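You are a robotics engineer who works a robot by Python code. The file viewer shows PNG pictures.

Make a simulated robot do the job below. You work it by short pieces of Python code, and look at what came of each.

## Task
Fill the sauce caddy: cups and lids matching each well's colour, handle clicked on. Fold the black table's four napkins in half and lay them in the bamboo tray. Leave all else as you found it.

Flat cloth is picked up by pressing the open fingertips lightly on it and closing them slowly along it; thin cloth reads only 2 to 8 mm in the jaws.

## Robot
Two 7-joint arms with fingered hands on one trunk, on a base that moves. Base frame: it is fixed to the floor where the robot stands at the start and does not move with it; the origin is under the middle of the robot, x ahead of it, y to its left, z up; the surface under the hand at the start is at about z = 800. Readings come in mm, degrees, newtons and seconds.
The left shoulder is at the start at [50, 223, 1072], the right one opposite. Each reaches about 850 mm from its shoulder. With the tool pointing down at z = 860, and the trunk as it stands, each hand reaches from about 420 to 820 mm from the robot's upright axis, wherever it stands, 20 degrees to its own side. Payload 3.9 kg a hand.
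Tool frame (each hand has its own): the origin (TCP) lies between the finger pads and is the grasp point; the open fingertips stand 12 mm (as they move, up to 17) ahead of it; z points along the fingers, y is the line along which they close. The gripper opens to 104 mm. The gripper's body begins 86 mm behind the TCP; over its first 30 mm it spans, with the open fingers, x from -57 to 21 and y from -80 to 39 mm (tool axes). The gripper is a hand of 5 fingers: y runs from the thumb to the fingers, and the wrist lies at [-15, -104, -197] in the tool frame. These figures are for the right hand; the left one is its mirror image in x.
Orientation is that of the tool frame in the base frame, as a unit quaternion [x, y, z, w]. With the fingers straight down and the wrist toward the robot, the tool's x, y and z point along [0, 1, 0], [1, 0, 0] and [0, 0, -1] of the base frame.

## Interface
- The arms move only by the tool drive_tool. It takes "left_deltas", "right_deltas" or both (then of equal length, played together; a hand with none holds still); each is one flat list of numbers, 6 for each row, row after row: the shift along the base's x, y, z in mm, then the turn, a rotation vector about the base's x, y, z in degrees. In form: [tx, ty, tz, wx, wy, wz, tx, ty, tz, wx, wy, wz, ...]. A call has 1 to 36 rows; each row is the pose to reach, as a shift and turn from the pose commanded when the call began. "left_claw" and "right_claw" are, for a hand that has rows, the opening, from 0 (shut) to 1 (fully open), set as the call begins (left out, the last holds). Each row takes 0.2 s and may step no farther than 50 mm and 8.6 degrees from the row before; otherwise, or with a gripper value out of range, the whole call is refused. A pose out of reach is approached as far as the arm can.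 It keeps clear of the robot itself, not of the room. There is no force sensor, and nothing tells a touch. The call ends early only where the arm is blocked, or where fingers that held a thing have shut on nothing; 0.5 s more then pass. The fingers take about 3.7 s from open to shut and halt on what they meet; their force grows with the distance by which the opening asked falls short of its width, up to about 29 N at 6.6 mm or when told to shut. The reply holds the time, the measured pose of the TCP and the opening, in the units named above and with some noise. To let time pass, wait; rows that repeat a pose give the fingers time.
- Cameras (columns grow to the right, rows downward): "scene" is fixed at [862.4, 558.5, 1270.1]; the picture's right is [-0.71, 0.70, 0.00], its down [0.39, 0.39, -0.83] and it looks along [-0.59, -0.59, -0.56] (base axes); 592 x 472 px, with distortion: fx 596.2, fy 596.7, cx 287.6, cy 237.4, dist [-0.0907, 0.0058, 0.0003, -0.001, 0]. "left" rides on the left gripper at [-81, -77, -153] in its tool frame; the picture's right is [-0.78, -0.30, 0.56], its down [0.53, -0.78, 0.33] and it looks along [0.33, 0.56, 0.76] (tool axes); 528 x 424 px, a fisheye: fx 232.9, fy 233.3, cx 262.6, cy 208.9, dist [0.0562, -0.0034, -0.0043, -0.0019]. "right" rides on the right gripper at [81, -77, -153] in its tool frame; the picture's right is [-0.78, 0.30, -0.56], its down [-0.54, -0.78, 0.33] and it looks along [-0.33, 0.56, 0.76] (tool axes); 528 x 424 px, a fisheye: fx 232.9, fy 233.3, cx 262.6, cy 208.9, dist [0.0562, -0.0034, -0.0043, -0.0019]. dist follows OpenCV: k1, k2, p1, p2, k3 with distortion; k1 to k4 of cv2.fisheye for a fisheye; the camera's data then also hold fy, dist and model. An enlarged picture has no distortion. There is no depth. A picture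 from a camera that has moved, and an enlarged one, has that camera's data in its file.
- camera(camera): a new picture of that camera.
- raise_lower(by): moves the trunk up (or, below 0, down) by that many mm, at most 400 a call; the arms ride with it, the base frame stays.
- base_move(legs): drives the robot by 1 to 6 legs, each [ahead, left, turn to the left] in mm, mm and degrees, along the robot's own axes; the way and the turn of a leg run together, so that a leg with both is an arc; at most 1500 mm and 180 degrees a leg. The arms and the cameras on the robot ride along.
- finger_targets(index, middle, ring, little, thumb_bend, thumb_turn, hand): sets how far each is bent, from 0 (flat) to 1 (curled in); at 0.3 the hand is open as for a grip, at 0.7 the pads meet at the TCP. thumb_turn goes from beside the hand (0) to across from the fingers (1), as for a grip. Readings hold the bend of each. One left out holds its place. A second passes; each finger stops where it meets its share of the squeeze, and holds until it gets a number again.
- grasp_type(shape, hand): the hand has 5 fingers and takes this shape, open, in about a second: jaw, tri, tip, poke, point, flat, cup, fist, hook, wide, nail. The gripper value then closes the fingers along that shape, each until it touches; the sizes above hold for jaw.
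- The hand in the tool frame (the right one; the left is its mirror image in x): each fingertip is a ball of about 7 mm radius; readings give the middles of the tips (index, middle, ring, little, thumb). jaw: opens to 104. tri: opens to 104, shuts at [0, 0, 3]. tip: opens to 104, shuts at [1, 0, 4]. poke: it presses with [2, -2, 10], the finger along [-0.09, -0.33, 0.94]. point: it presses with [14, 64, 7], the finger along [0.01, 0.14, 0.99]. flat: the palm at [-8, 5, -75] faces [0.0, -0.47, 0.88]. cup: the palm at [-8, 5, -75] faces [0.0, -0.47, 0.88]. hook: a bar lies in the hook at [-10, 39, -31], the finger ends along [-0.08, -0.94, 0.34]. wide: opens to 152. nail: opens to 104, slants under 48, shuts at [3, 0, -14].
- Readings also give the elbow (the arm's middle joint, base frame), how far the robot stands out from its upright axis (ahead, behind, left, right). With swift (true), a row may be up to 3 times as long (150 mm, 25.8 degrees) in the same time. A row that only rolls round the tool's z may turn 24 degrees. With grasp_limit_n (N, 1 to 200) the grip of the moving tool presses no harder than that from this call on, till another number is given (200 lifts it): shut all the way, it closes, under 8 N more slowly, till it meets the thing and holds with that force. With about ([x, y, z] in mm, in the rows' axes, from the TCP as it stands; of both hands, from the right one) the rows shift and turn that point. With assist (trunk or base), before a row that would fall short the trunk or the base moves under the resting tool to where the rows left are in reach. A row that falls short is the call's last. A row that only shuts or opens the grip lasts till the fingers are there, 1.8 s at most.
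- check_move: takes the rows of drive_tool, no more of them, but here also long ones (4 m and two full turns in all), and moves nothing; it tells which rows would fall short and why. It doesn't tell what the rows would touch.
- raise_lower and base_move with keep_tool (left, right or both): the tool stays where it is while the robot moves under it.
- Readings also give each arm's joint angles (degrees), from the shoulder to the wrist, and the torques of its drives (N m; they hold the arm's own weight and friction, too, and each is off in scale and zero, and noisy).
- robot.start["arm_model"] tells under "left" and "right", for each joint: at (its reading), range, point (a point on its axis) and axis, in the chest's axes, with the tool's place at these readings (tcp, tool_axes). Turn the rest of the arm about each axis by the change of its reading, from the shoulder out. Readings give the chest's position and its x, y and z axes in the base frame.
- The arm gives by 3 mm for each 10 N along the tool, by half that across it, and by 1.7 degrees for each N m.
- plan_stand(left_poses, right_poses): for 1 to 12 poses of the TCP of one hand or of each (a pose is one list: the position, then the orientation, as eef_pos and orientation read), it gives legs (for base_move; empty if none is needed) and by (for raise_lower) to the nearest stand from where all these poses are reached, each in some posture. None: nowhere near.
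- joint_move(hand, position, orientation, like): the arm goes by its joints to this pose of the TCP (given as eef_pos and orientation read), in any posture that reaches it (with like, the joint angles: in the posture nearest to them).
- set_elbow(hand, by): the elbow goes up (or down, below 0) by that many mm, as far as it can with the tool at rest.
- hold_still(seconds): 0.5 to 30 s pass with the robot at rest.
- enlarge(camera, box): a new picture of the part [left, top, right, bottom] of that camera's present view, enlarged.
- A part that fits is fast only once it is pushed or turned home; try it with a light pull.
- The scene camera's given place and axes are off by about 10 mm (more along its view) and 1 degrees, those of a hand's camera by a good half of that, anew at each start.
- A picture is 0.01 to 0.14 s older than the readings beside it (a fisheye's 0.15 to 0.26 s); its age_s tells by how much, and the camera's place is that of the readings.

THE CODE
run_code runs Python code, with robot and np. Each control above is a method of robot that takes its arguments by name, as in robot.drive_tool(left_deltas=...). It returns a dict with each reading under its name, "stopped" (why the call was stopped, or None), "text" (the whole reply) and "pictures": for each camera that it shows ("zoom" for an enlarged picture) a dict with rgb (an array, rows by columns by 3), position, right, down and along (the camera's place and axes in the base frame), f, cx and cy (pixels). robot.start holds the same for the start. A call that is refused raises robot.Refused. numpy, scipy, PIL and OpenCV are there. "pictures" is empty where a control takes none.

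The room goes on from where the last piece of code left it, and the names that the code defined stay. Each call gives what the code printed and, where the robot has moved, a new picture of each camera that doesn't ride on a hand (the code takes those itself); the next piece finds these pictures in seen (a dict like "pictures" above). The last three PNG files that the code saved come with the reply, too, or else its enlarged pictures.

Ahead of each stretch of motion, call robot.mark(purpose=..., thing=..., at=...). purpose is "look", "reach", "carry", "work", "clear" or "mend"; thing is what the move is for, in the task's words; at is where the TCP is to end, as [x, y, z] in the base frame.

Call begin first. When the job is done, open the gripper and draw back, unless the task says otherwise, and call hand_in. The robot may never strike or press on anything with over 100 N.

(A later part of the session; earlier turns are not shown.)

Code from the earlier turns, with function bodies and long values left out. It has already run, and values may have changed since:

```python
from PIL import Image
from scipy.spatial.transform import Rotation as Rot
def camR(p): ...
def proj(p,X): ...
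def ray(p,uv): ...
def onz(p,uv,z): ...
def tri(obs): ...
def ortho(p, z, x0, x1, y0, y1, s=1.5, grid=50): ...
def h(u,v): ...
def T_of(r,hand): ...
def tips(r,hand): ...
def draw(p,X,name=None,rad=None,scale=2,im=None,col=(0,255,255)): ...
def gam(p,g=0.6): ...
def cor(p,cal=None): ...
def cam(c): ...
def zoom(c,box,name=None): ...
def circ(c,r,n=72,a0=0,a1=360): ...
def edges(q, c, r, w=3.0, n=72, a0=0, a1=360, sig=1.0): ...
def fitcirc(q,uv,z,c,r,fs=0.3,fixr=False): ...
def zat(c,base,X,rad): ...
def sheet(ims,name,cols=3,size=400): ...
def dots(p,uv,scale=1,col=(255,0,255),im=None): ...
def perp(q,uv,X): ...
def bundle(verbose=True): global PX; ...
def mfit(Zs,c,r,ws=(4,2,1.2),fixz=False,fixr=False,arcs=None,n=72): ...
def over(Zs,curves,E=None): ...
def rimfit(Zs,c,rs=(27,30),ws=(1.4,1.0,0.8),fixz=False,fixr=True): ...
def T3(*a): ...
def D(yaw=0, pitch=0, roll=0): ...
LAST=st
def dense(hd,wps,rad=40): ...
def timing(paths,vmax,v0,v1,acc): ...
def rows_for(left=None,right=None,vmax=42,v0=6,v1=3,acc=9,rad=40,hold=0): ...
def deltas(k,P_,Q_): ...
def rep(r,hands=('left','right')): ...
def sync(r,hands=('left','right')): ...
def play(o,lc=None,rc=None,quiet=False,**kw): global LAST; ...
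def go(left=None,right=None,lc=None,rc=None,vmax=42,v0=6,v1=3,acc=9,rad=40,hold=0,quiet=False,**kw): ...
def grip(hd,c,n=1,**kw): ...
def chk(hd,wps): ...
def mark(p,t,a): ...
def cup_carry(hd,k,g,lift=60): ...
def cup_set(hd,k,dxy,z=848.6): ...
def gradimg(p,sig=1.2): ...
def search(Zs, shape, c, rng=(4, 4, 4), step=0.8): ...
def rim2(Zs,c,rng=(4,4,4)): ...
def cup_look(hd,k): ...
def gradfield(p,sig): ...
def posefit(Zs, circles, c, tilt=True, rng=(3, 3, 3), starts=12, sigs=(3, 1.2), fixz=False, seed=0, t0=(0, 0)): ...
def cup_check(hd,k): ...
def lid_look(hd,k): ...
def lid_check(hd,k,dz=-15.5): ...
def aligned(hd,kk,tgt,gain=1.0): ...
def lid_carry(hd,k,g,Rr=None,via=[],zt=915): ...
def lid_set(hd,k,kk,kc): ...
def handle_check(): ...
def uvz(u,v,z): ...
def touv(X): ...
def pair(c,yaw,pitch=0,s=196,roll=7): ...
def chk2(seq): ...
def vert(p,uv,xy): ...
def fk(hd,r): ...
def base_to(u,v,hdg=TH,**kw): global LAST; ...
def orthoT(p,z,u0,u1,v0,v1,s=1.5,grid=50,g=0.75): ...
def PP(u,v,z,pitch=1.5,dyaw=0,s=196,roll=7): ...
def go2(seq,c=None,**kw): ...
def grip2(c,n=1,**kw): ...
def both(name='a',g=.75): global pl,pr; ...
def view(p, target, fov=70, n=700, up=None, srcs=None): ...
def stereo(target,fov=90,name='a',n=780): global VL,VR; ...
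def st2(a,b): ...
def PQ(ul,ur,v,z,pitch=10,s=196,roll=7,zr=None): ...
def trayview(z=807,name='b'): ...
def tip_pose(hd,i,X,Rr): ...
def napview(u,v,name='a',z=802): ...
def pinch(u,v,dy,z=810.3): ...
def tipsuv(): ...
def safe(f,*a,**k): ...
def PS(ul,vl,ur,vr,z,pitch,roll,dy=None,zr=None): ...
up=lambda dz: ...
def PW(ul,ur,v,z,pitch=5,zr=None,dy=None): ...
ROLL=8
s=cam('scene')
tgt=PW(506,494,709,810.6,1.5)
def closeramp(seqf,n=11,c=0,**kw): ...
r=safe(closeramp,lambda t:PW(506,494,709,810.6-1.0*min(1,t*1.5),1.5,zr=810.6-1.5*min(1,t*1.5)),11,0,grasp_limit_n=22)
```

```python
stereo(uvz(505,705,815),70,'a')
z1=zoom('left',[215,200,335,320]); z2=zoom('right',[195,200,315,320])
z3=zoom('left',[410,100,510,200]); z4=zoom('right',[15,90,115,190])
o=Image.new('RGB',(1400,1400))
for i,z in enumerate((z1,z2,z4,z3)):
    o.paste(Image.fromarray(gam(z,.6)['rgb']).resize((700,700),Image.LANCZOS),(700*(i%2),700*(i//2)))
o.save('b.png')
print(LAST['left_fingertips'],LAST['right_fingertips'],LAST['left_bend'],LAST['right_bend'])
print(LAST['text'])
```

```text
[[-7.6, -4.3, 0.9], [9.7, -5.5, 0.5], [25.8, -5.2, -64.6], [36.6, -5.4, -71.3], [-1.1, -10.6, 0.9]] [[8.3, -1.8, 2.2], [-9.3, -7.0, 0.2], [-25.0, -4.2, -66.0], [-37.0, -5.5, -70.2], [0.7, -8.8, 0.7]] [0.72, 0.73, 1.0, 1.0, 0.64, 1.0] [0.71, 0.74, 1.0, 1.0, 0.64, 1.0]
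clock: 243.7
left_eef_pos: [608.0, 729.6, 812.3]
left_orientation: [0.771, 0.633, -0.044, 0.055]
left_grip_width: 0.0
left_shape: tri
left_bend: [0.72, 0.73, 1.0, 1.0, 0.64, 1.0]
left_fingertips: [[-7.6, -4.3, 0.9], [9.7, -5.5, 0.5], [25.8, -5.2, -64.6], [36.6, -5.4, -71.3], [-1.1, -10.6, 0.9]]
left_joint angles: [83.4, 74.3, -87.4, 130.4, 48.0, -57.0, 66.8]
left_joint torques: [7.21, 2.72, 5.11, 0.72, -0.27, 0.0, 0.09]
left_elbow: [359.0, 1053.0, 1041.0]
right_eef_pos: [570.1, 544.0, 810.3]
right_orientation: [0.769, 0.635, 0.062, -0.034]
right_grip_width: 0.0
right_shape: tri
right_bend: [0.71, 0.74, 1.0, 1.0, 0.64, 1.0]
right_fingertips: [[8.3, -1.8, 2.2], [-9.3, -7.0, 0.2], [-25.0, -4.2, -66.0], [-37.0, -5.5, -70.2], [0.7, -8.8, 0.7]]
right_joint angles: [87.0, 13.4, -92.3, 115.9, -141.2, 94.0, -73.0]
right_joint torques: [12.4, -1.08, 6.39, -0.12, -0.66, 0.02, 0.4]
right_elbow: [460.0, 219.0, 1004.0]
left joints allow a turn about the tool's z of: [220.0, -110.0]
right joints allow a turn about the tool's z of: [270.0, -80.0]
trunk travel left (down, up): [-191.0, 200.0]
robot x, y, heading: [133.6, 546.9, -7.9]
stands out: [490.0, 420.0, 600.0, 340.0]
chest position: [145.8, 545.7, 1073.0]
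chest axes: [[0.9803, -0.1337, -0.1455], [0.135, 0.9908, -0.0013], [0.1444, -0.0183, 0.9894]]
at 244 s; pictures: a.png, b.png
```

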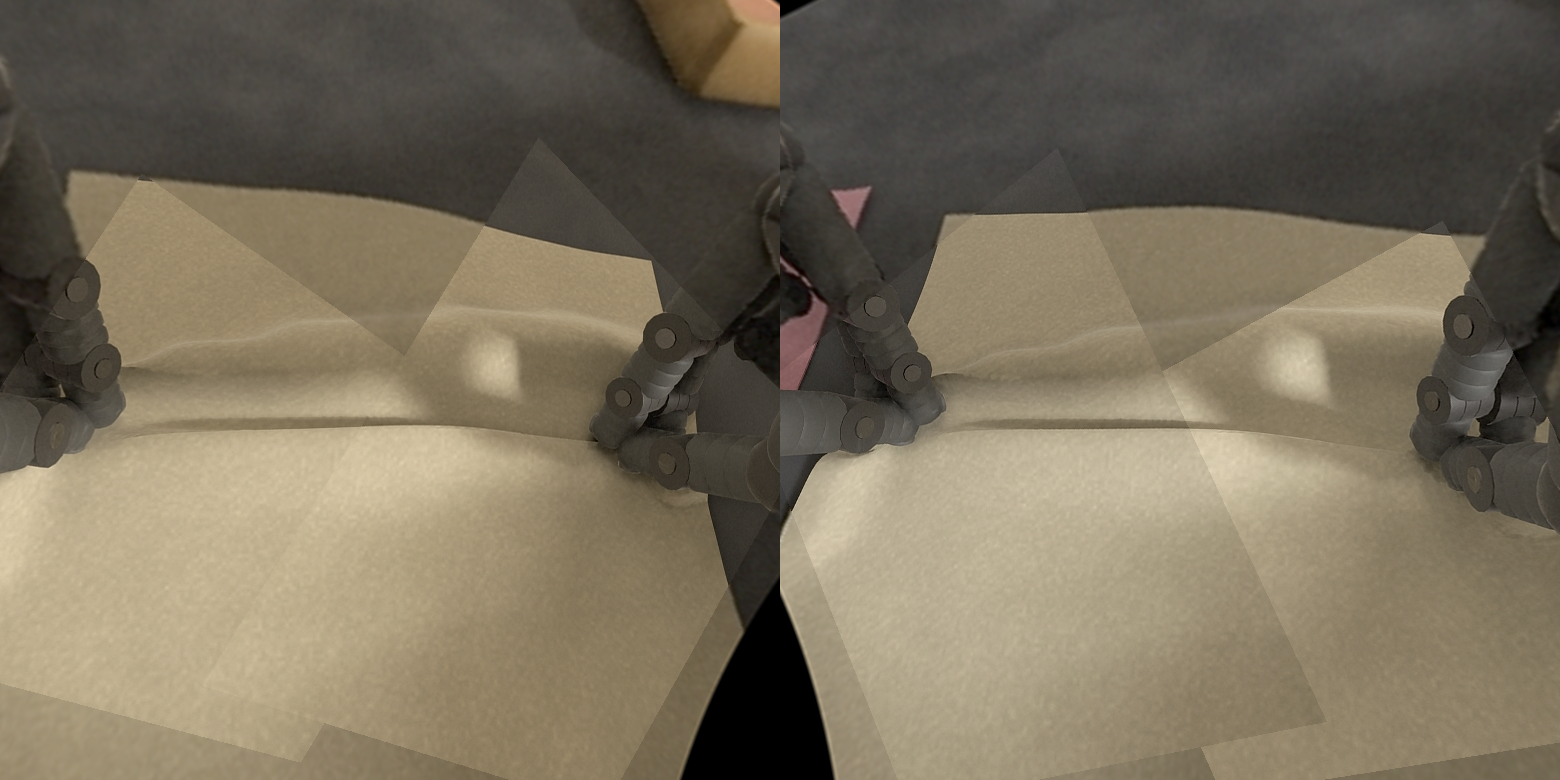

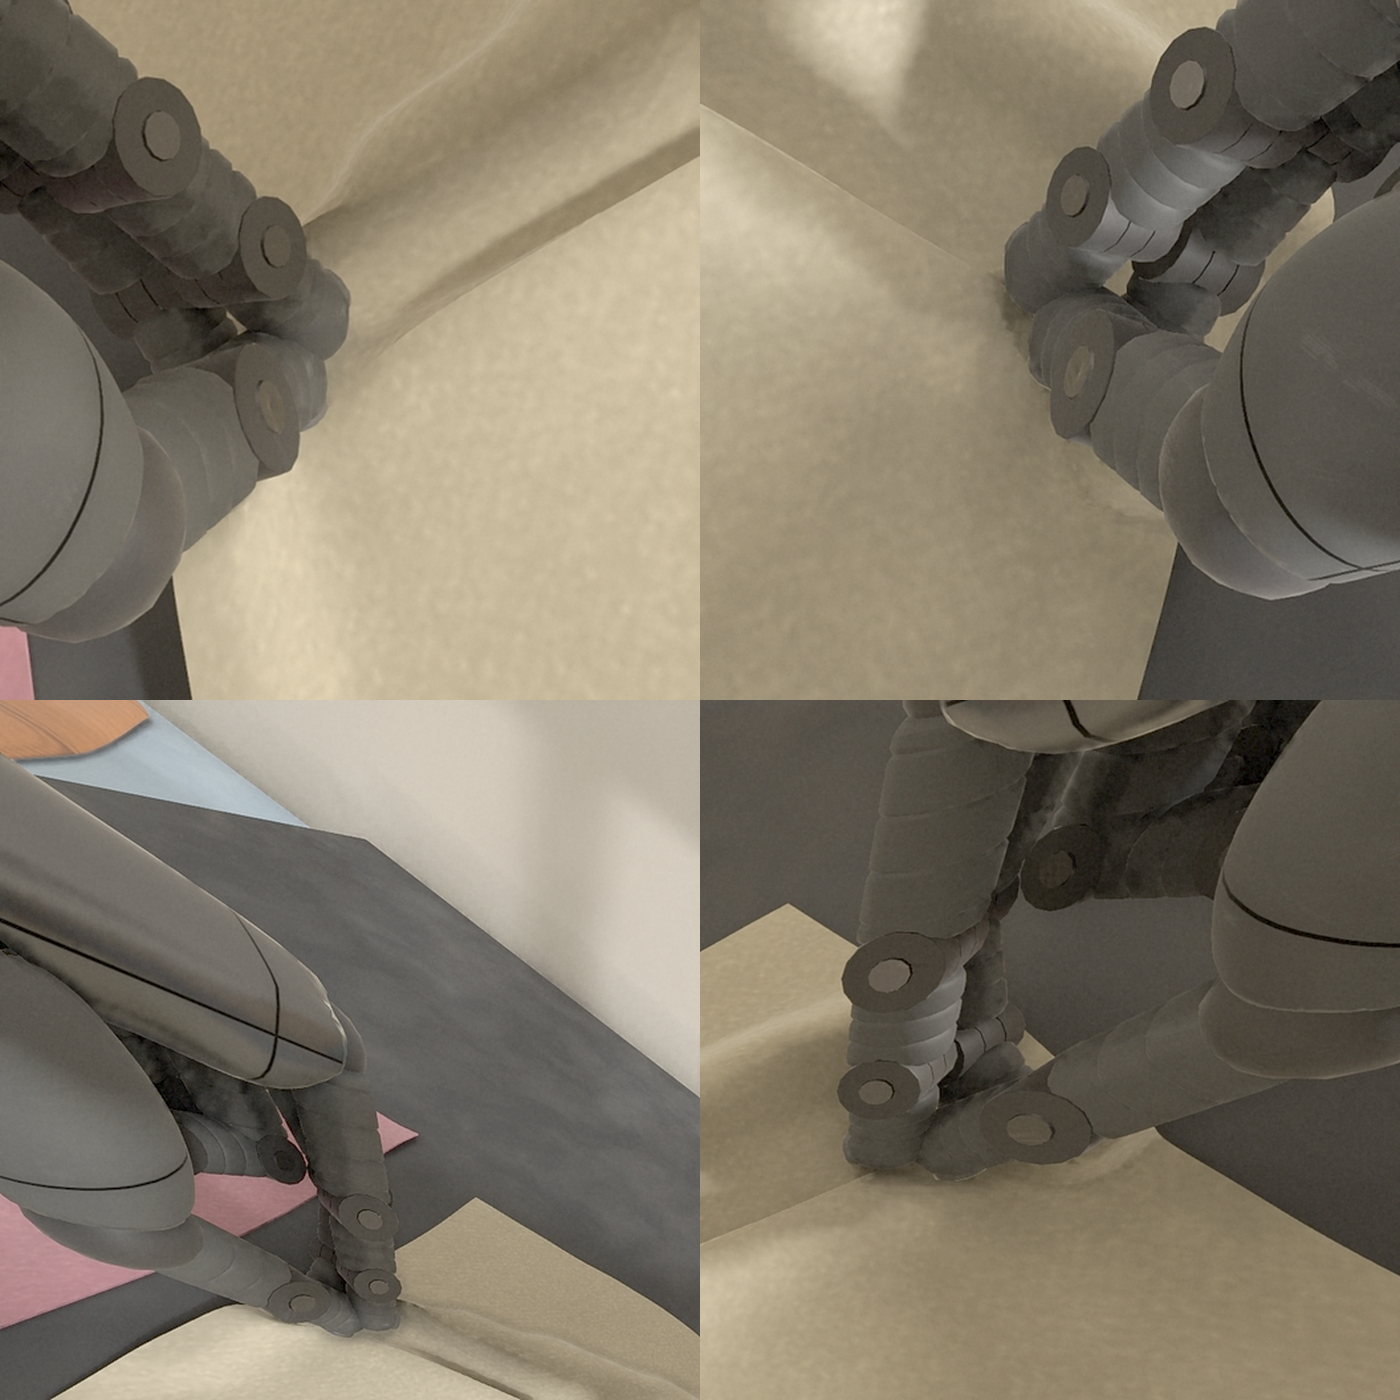

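```python
t=PW(510,504,709,848,1.5)
mark('mend','beige napkin',t[1][0])
r=safe(go2,[PW(506,494,709,826,1.5),t],.43,v0=10,rad=12,hold=3)
both('c'); napview(500,705,'b'); stereo(uvz(505,705,815),70,'a')
```

```text
t 245.2 rows 7
left [611.4 729.7 848.7] err [-0.4  0.3  0.7] [-0.1  0.1 -0.1] grip 44.9 q [87, 74, -84, 131, 55, -62, 66]
right [580.1 542.8 848.7] err [-0.7  0.8  0.7] [-0.1  0.1  0. ] grip 45.6 q [91, 14, -88, 116, -136, 94, -77]
at 245 s; pictures: scene, c.png, b.png, a.png
```

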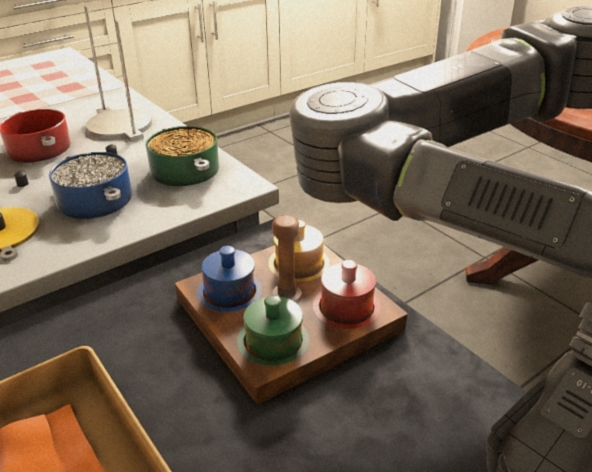

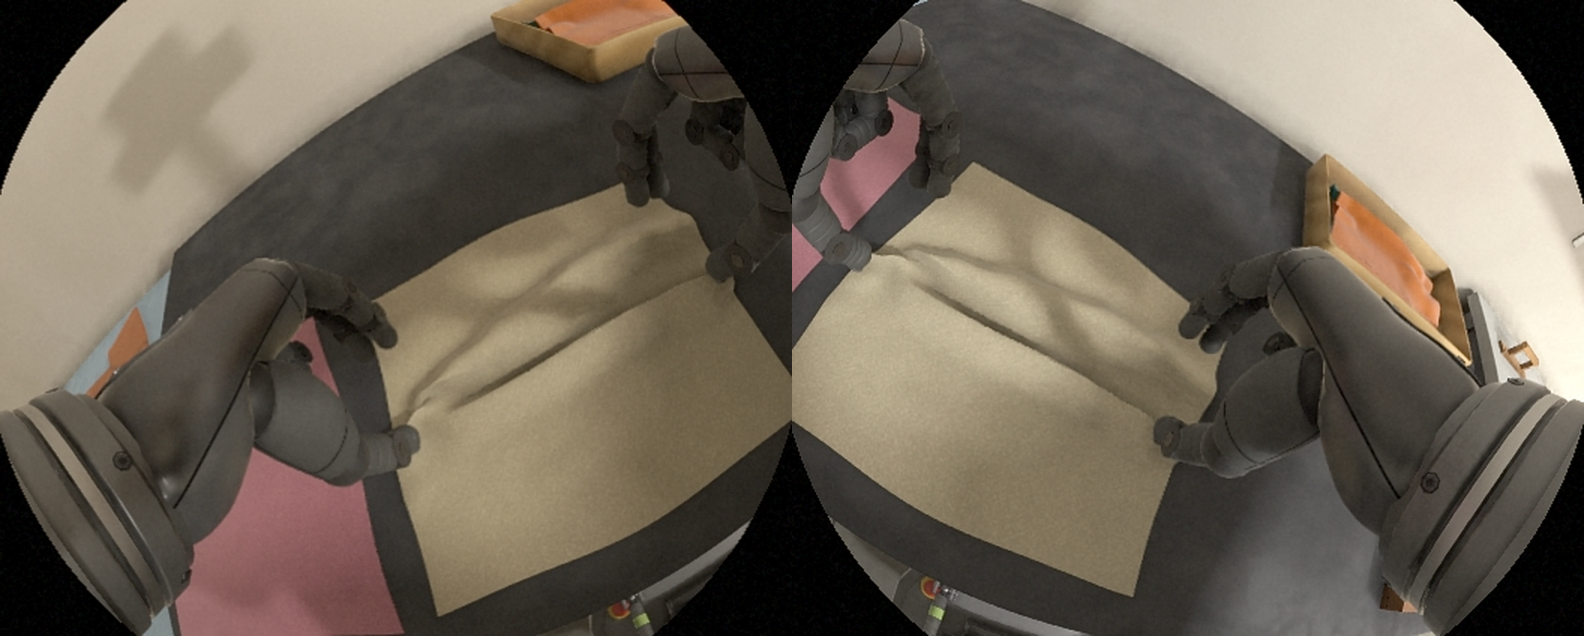

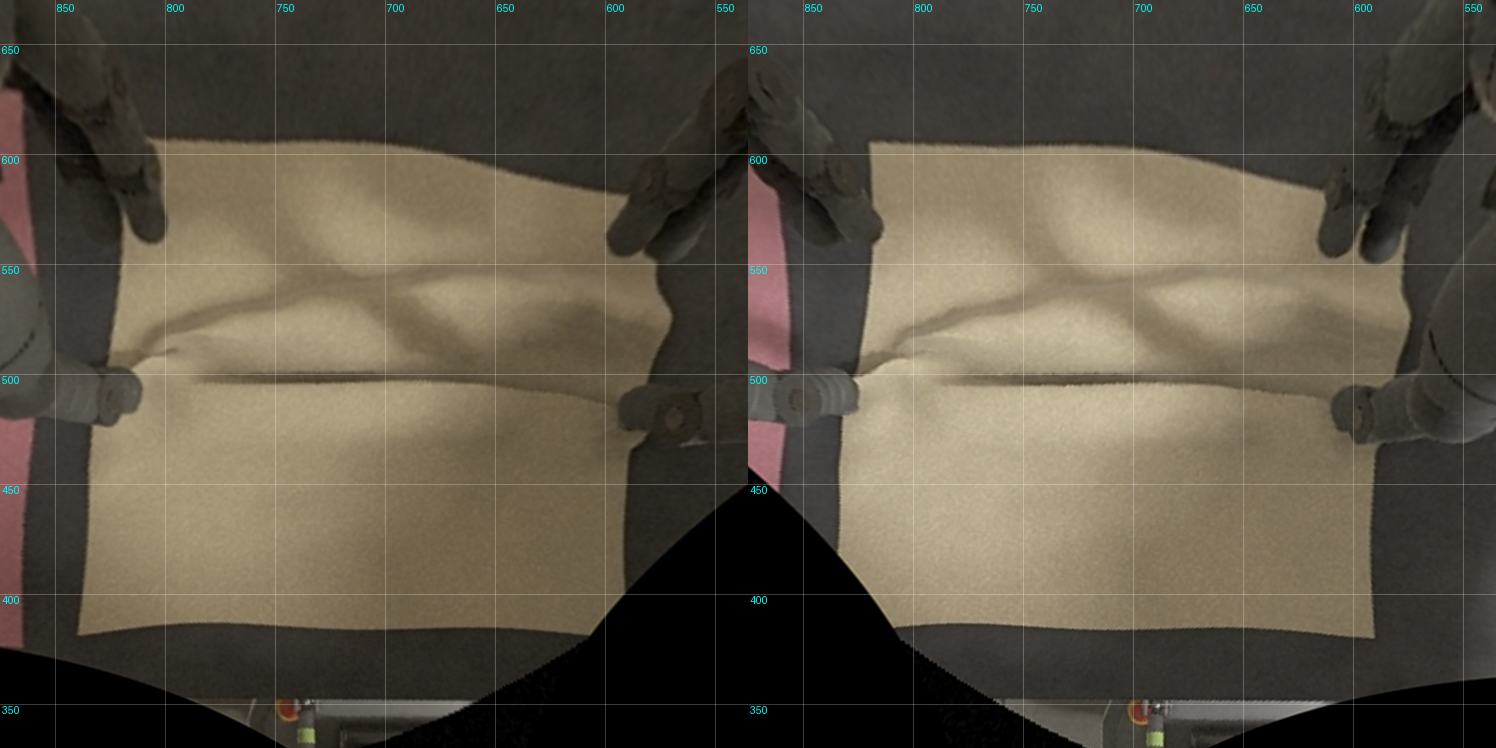

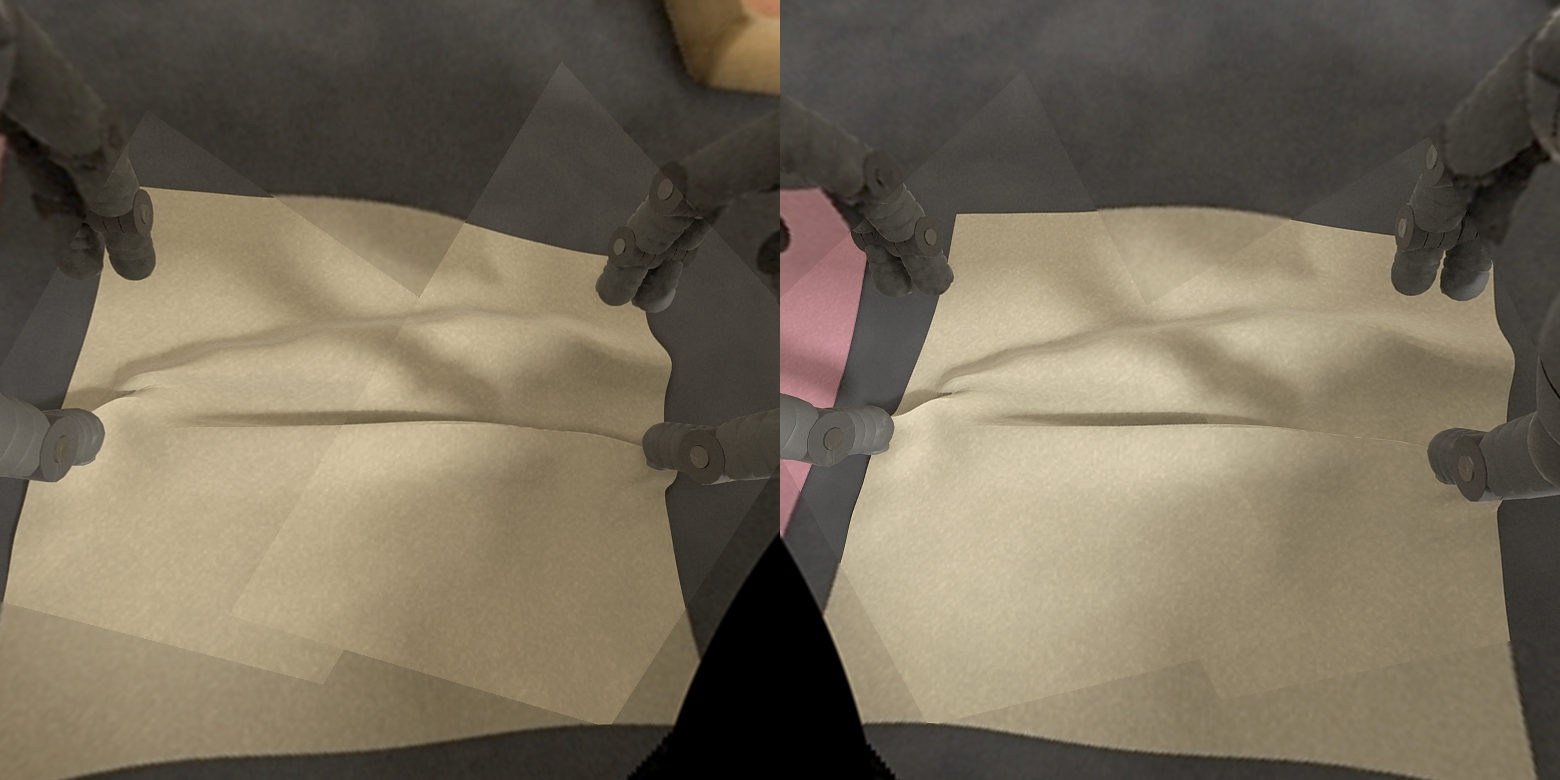

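```python
print('left crest tip',st2((135,392),(952,393)))
print('left crest2',st2((157,387),(966,389)))
print('right edge hump',st2((671,360),(1514,364)))
print('right edge valley',st2((664,415),(1507,412)))
print('right edge near',st2((666,495),(1498,512)))
print('pleat mid',st2((400,421),(1180,426)))
za=zoom('left',[370,130,520,250]); zb=zoom('right',[200,170,320,300])
zc=zoom('right',[20,130,130,220]); zd=zoom('left',[240,220,350,310])
o=Image.new('RGB',(1500,1300))
for i,z in enumerate((zd,zb,zc,za)):
    im=Image.fromarray(gam(z,.8)['rgb']); im.thumbnail((750,650)); 
    im=im.resize((int(im.width*min(750/im.width,650/im.height)),int(im.height*min(750/im.width,650/im.height))),Image.LANCZOS)
    o.paste(im,(750*(i%2),650*(i//2)))
o.save('b.png')
```

```text
left crest tip (array([509., 801., 803.]), [0.2, 0.2])
left crest2 (array([508., 792., 809.]), [0.3, 0.3])
right edge hump (array([518., 579., 812.]), [1.7, 1.7])
right edge valley (array([499., 581., 804.]), [1.5, 1.5])
right edge near (array([463., 590., 803.]), [0.6, 0.6])
pleat mid (array([493., 701., 810.]), [0.9, 0.9])
at 245 s; pictures: b.png
```

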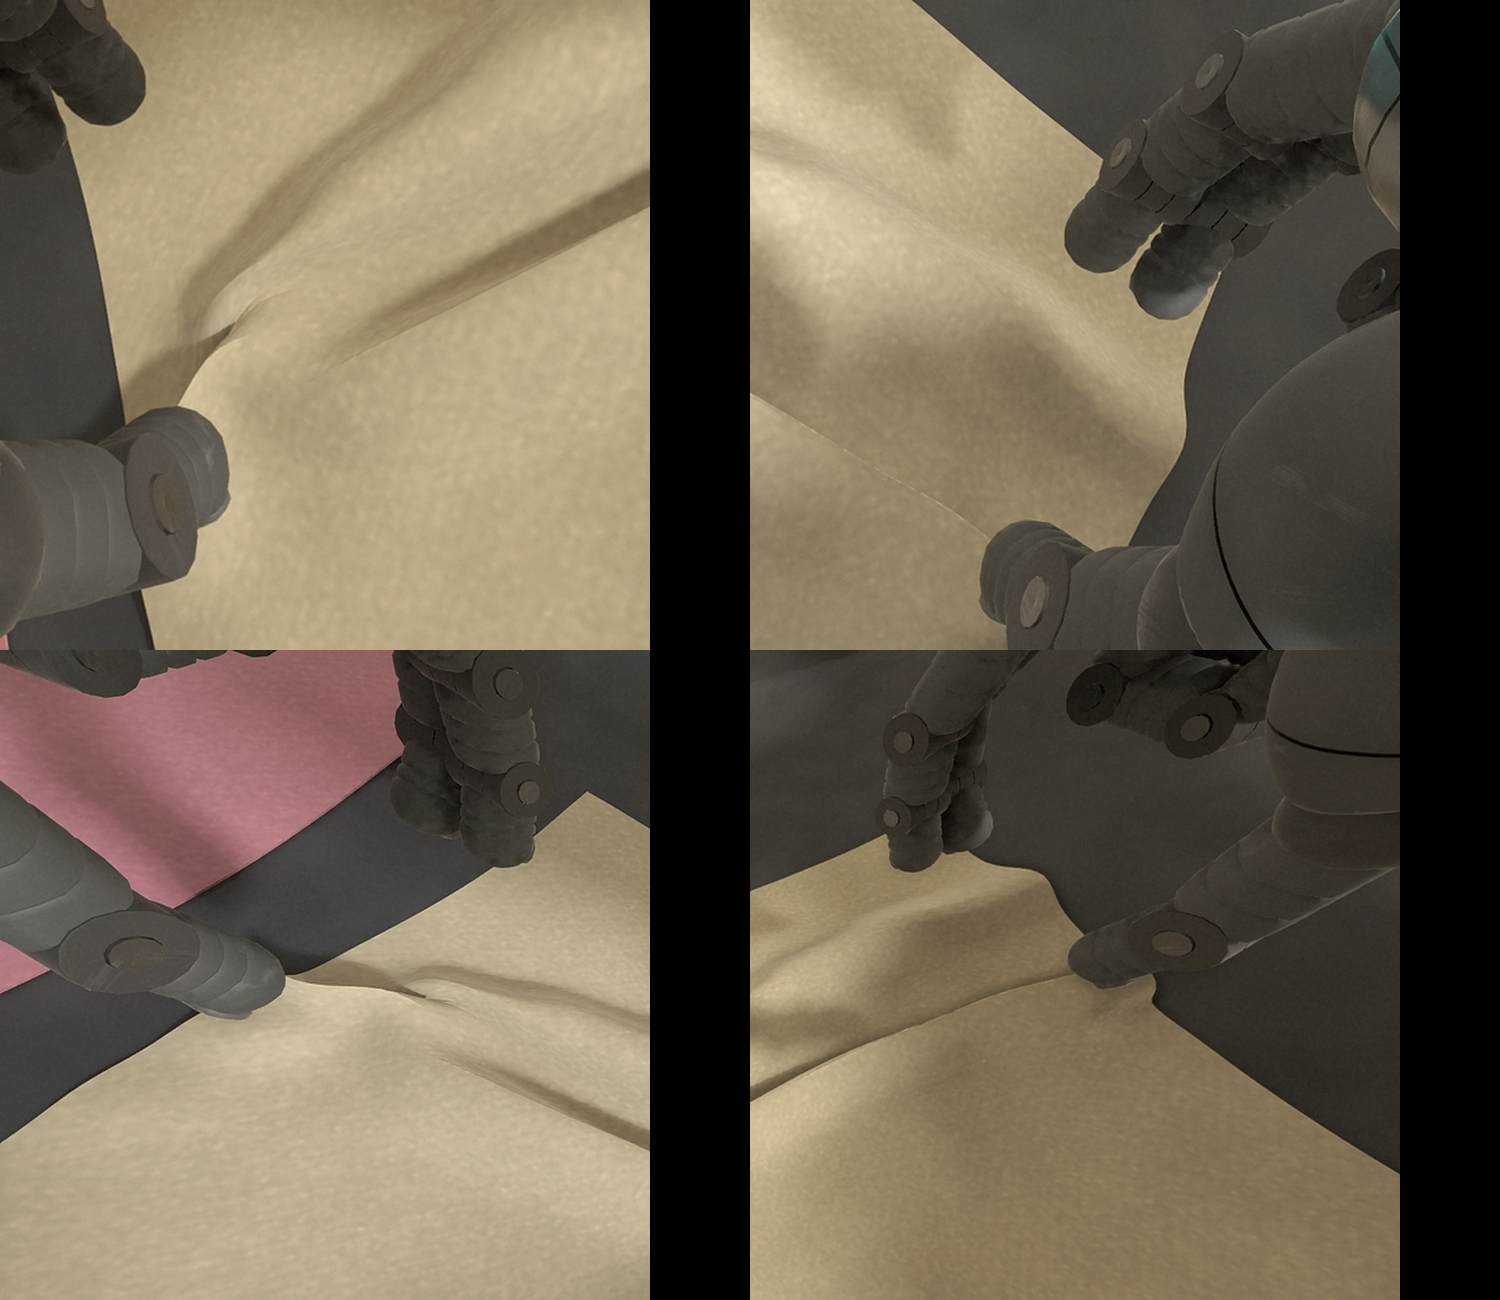

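```python
def PQ(ul,ur,z,pitch=1.3,zr=None,vl=803,vr=613,dy=-1.5): return PS(ul,vl,ur,vr,z,pitch,ROLL,dy,zr)
mark('mend','beige napkin',PQ(521,519,810.8)[1][0])
a=PQ(511,503,836); b=PQ(511,503,811)
r=go(left=[a[0],b[0]],right=[a[1],b[1]],lc=.81,rc=.69,vmax=7,v0=3,v1=2,rad=6)
tipsuv()
both('c'); napview(500,705,'b')
```

```text
t 246.9 rows 6
left [611.6 728.1 812.5] err [-1.1 -0.3  1.5] [-0.3 -0.1 -0.1] grip 84.2 q [82, 73, -86, 130, 47, -59, 69]
right [579.  542.  812.3] err [-0.7  0.9  1.3] [-0.1  0.  -0.3] grip 70.9 q [88, 14, -92, 115, -140, 91, -76]
left [[558.6, 791.9, 811.0], [558.5, 808.6, 808.8], [460.3, 803.3, 808.2]]
right [[545.0, 620.8, 810.7], [545.4, 604.6, 808.9], [457.9, 615.0, 808.3]]
at 247 s; pictures: scene, c.png, b.png
```

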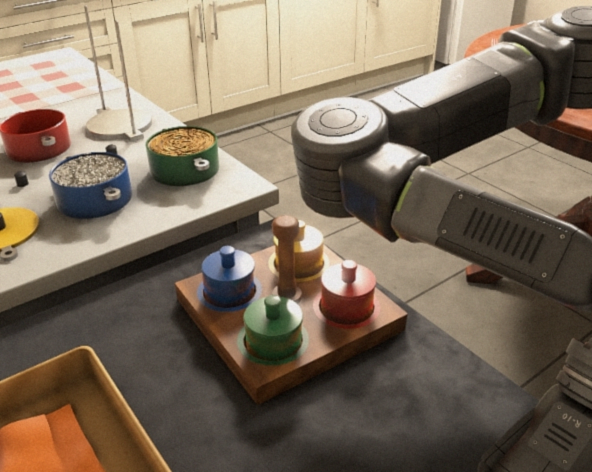

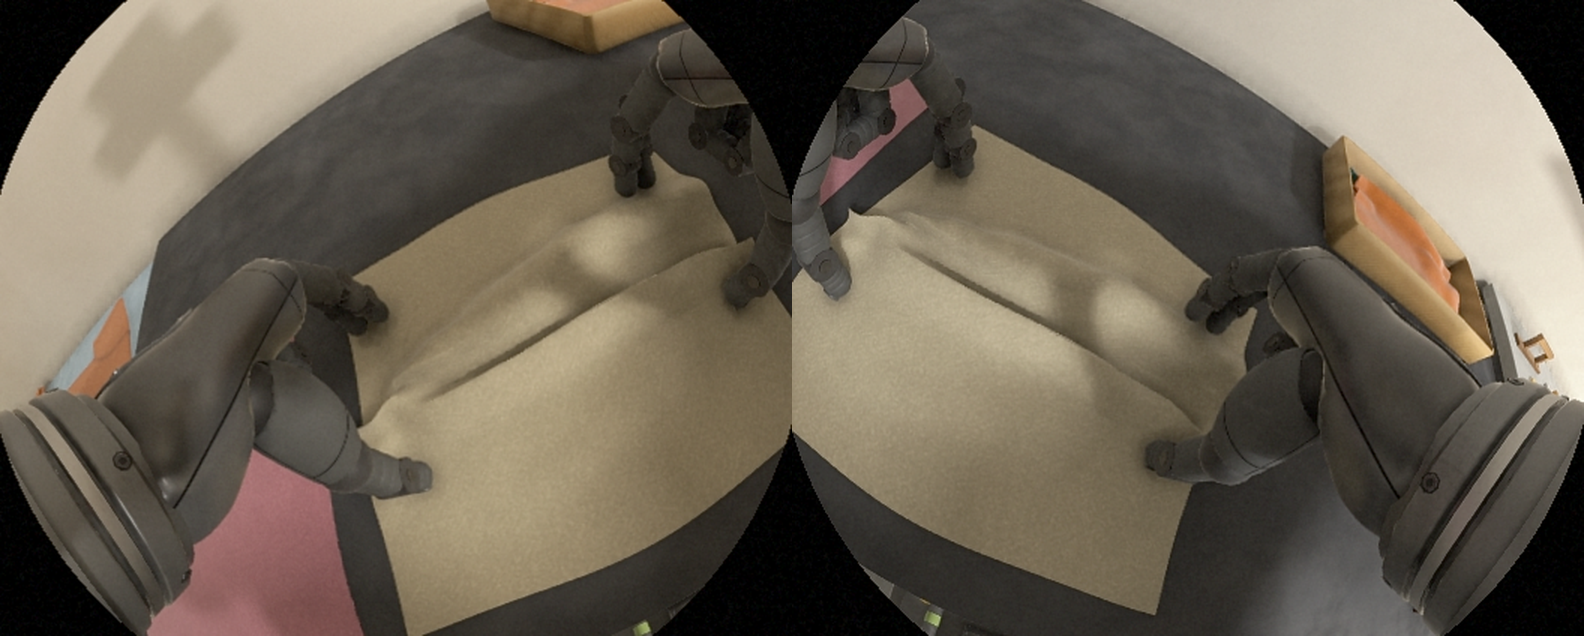

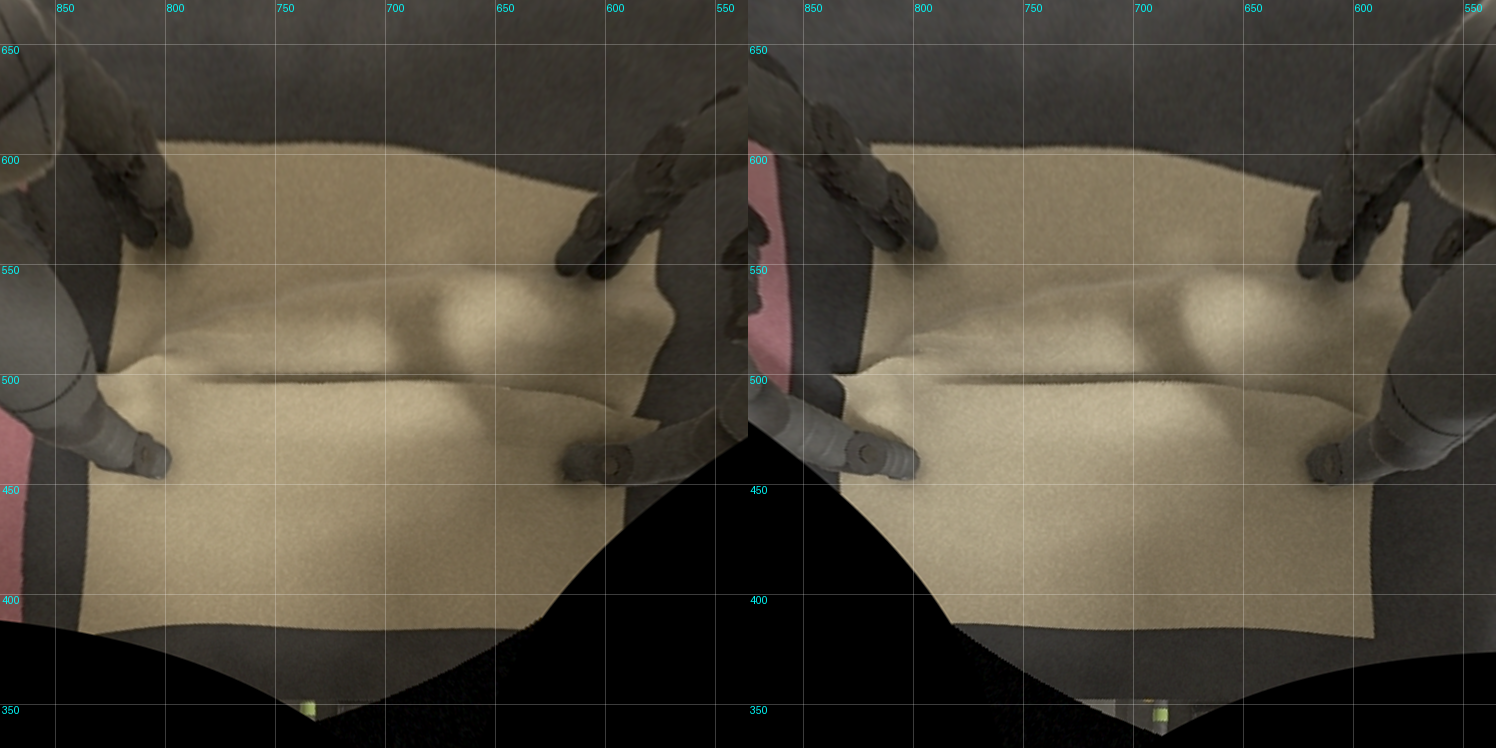

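```python
def ramp2(seqf,n,lc,rc,**kw):
    S=[seqf(t) for t in np.linspace(0,1,n+1)[1:]]
    o={hd:(np.array([s[i][0] for s in S]),Rot.concatenate([s[i][1] for s in S])) for i,hd in enumerate(('left','right'))}
    return play(o,lc,rc,**kw)
r=safe(ramp2,lambda t:PQ(511+7*min(1,t*2),503+16*t,811-0.6*t),6,.945,1.0)
tipsuv()
both('c'); napview(500,705,'b'); stereo(uvz(505,705,815),70,'a')
```

```text
t 248.6 rows 6
left [619.1 727.5 812.2] err [-0.6  0.1  1.8] [-0.1 -0.2 -0.1] grip 96.5 q [82, 72, -86, 129, 48, -59, 68]
right [595.  539.5 811.3] err [-0.5  0.5  0.9] [-0.1 -0.2 -0.3] grip 99.7 q [88, 15, -92, 112, -140, 89, -78]
left [[573.2, 792.5, 811.5], [574.4, 809.8, 808.4], [461.4, 803.9, 808.9]]
right [[578.1, 620.6, 810.3], [578.4, 603.4, 808.0], [457.8, 615.9, 807.9]]
at 249 s; pictures: scene, c.png, b.png, a.png
```

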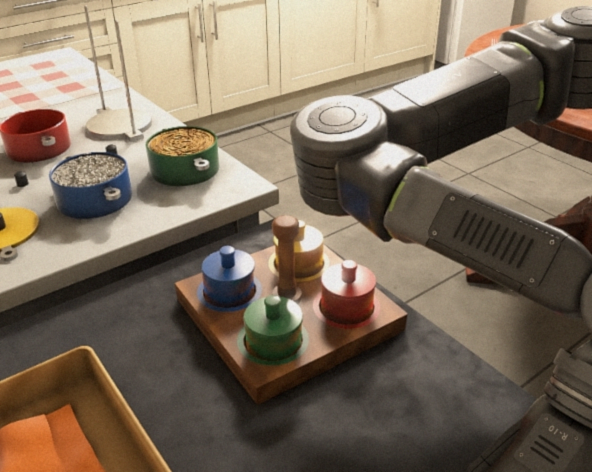

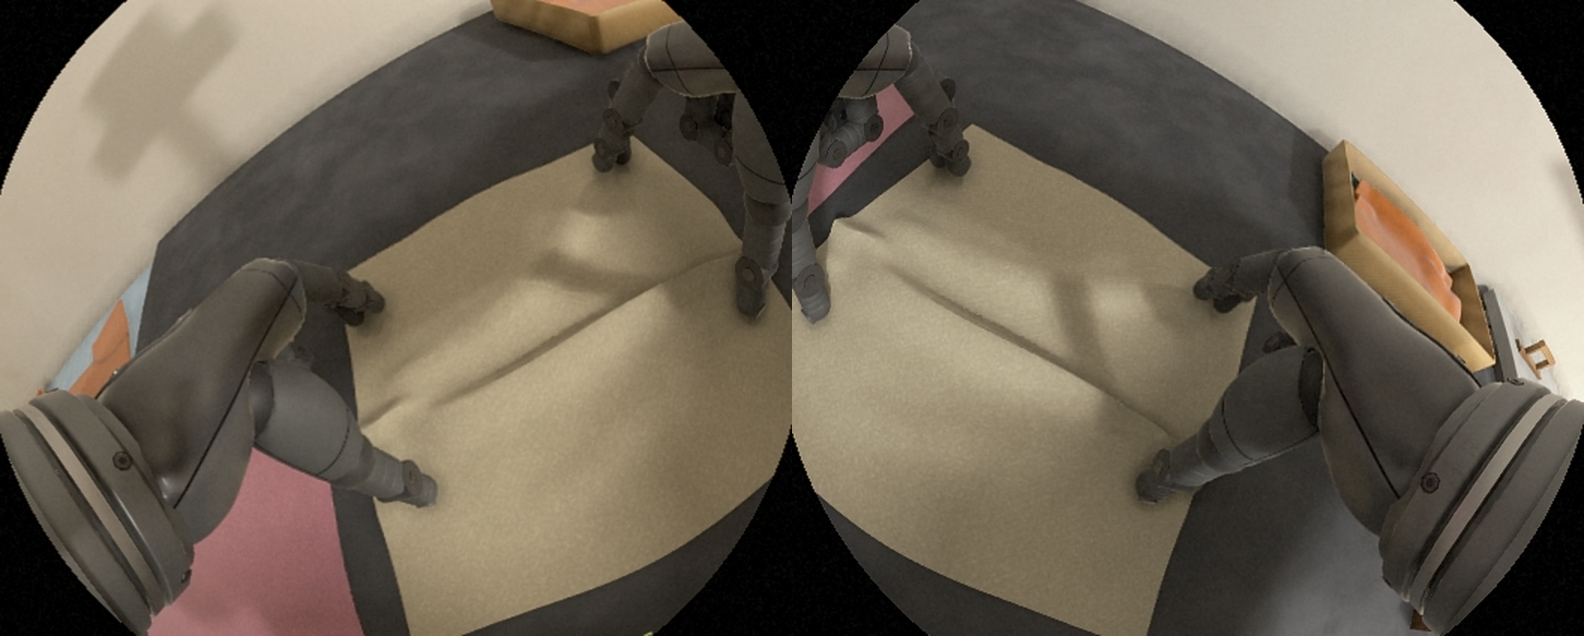

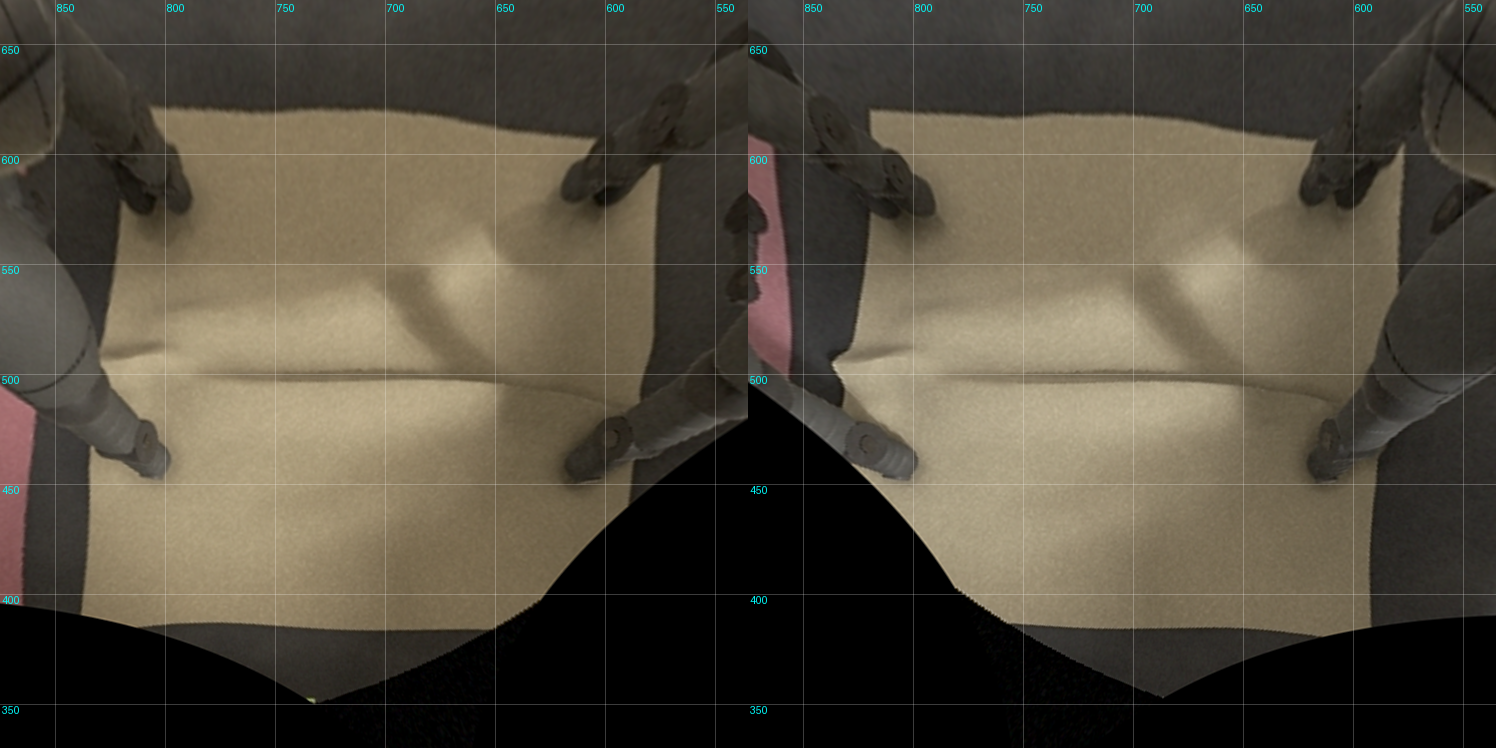

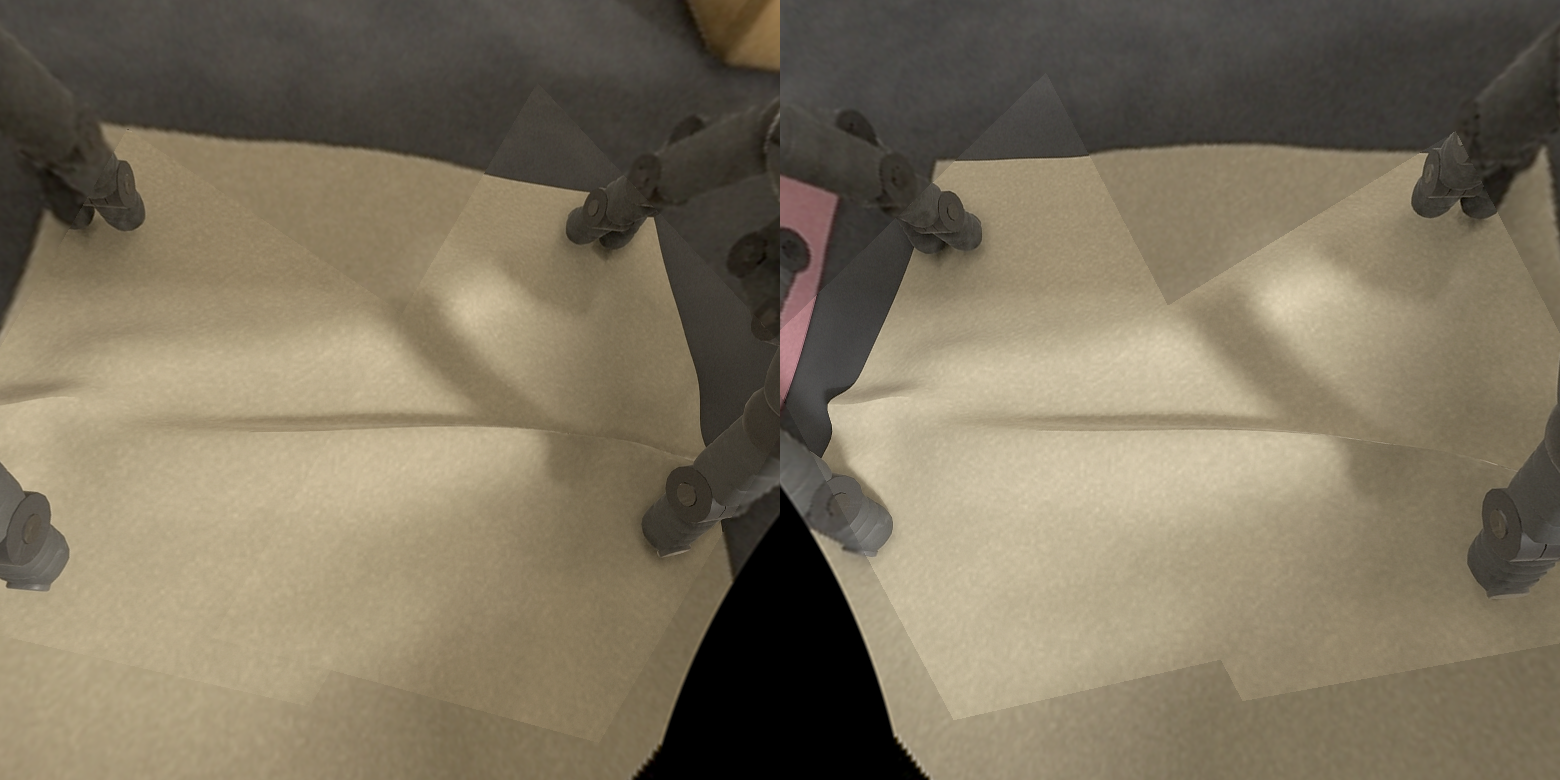

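```python
t=PQ(502,486,836)
mark('reach','beige napkin',t[1][0])
r=go2([PQ(518,519,826)],None,v0=9,v1=9,quiet=True)
r=safe(go2,[PQ(512,508,838),t],.34,vmax=5,v0=5,v1=2,rad=10,hold=2)
tipsuv()
both('c'); napview(500,705,'b'); stereo(uvz(495,705,815),70,'a')
```

```text
t 251.8 rows 10
left [602.8 729.4 837.1] err [-1.  -0.2  1.1] [-0.1 -0.1 -0.1] grip 35.2 q [84, 75, -83, 133, 52, -62, 68]
right [562.5 544.3 836.2] err [-0.3  1.   0.2] [-0.2 -0.1 -0.2] grip 32.9 q [90, 14, -90, 118, -137, 95, -74]
left [[525.5, 793.1, 835.6], [525.9, 810.0, 832.7], [475.1, 803.0, 833.7]]
right [[510.7, 623.0, 833.8], [510.9, 604.4, 831.7], [460.9, 615.2, 832.5]]
at 252 s; pictures: scene, c.png, b.png, a.png
```

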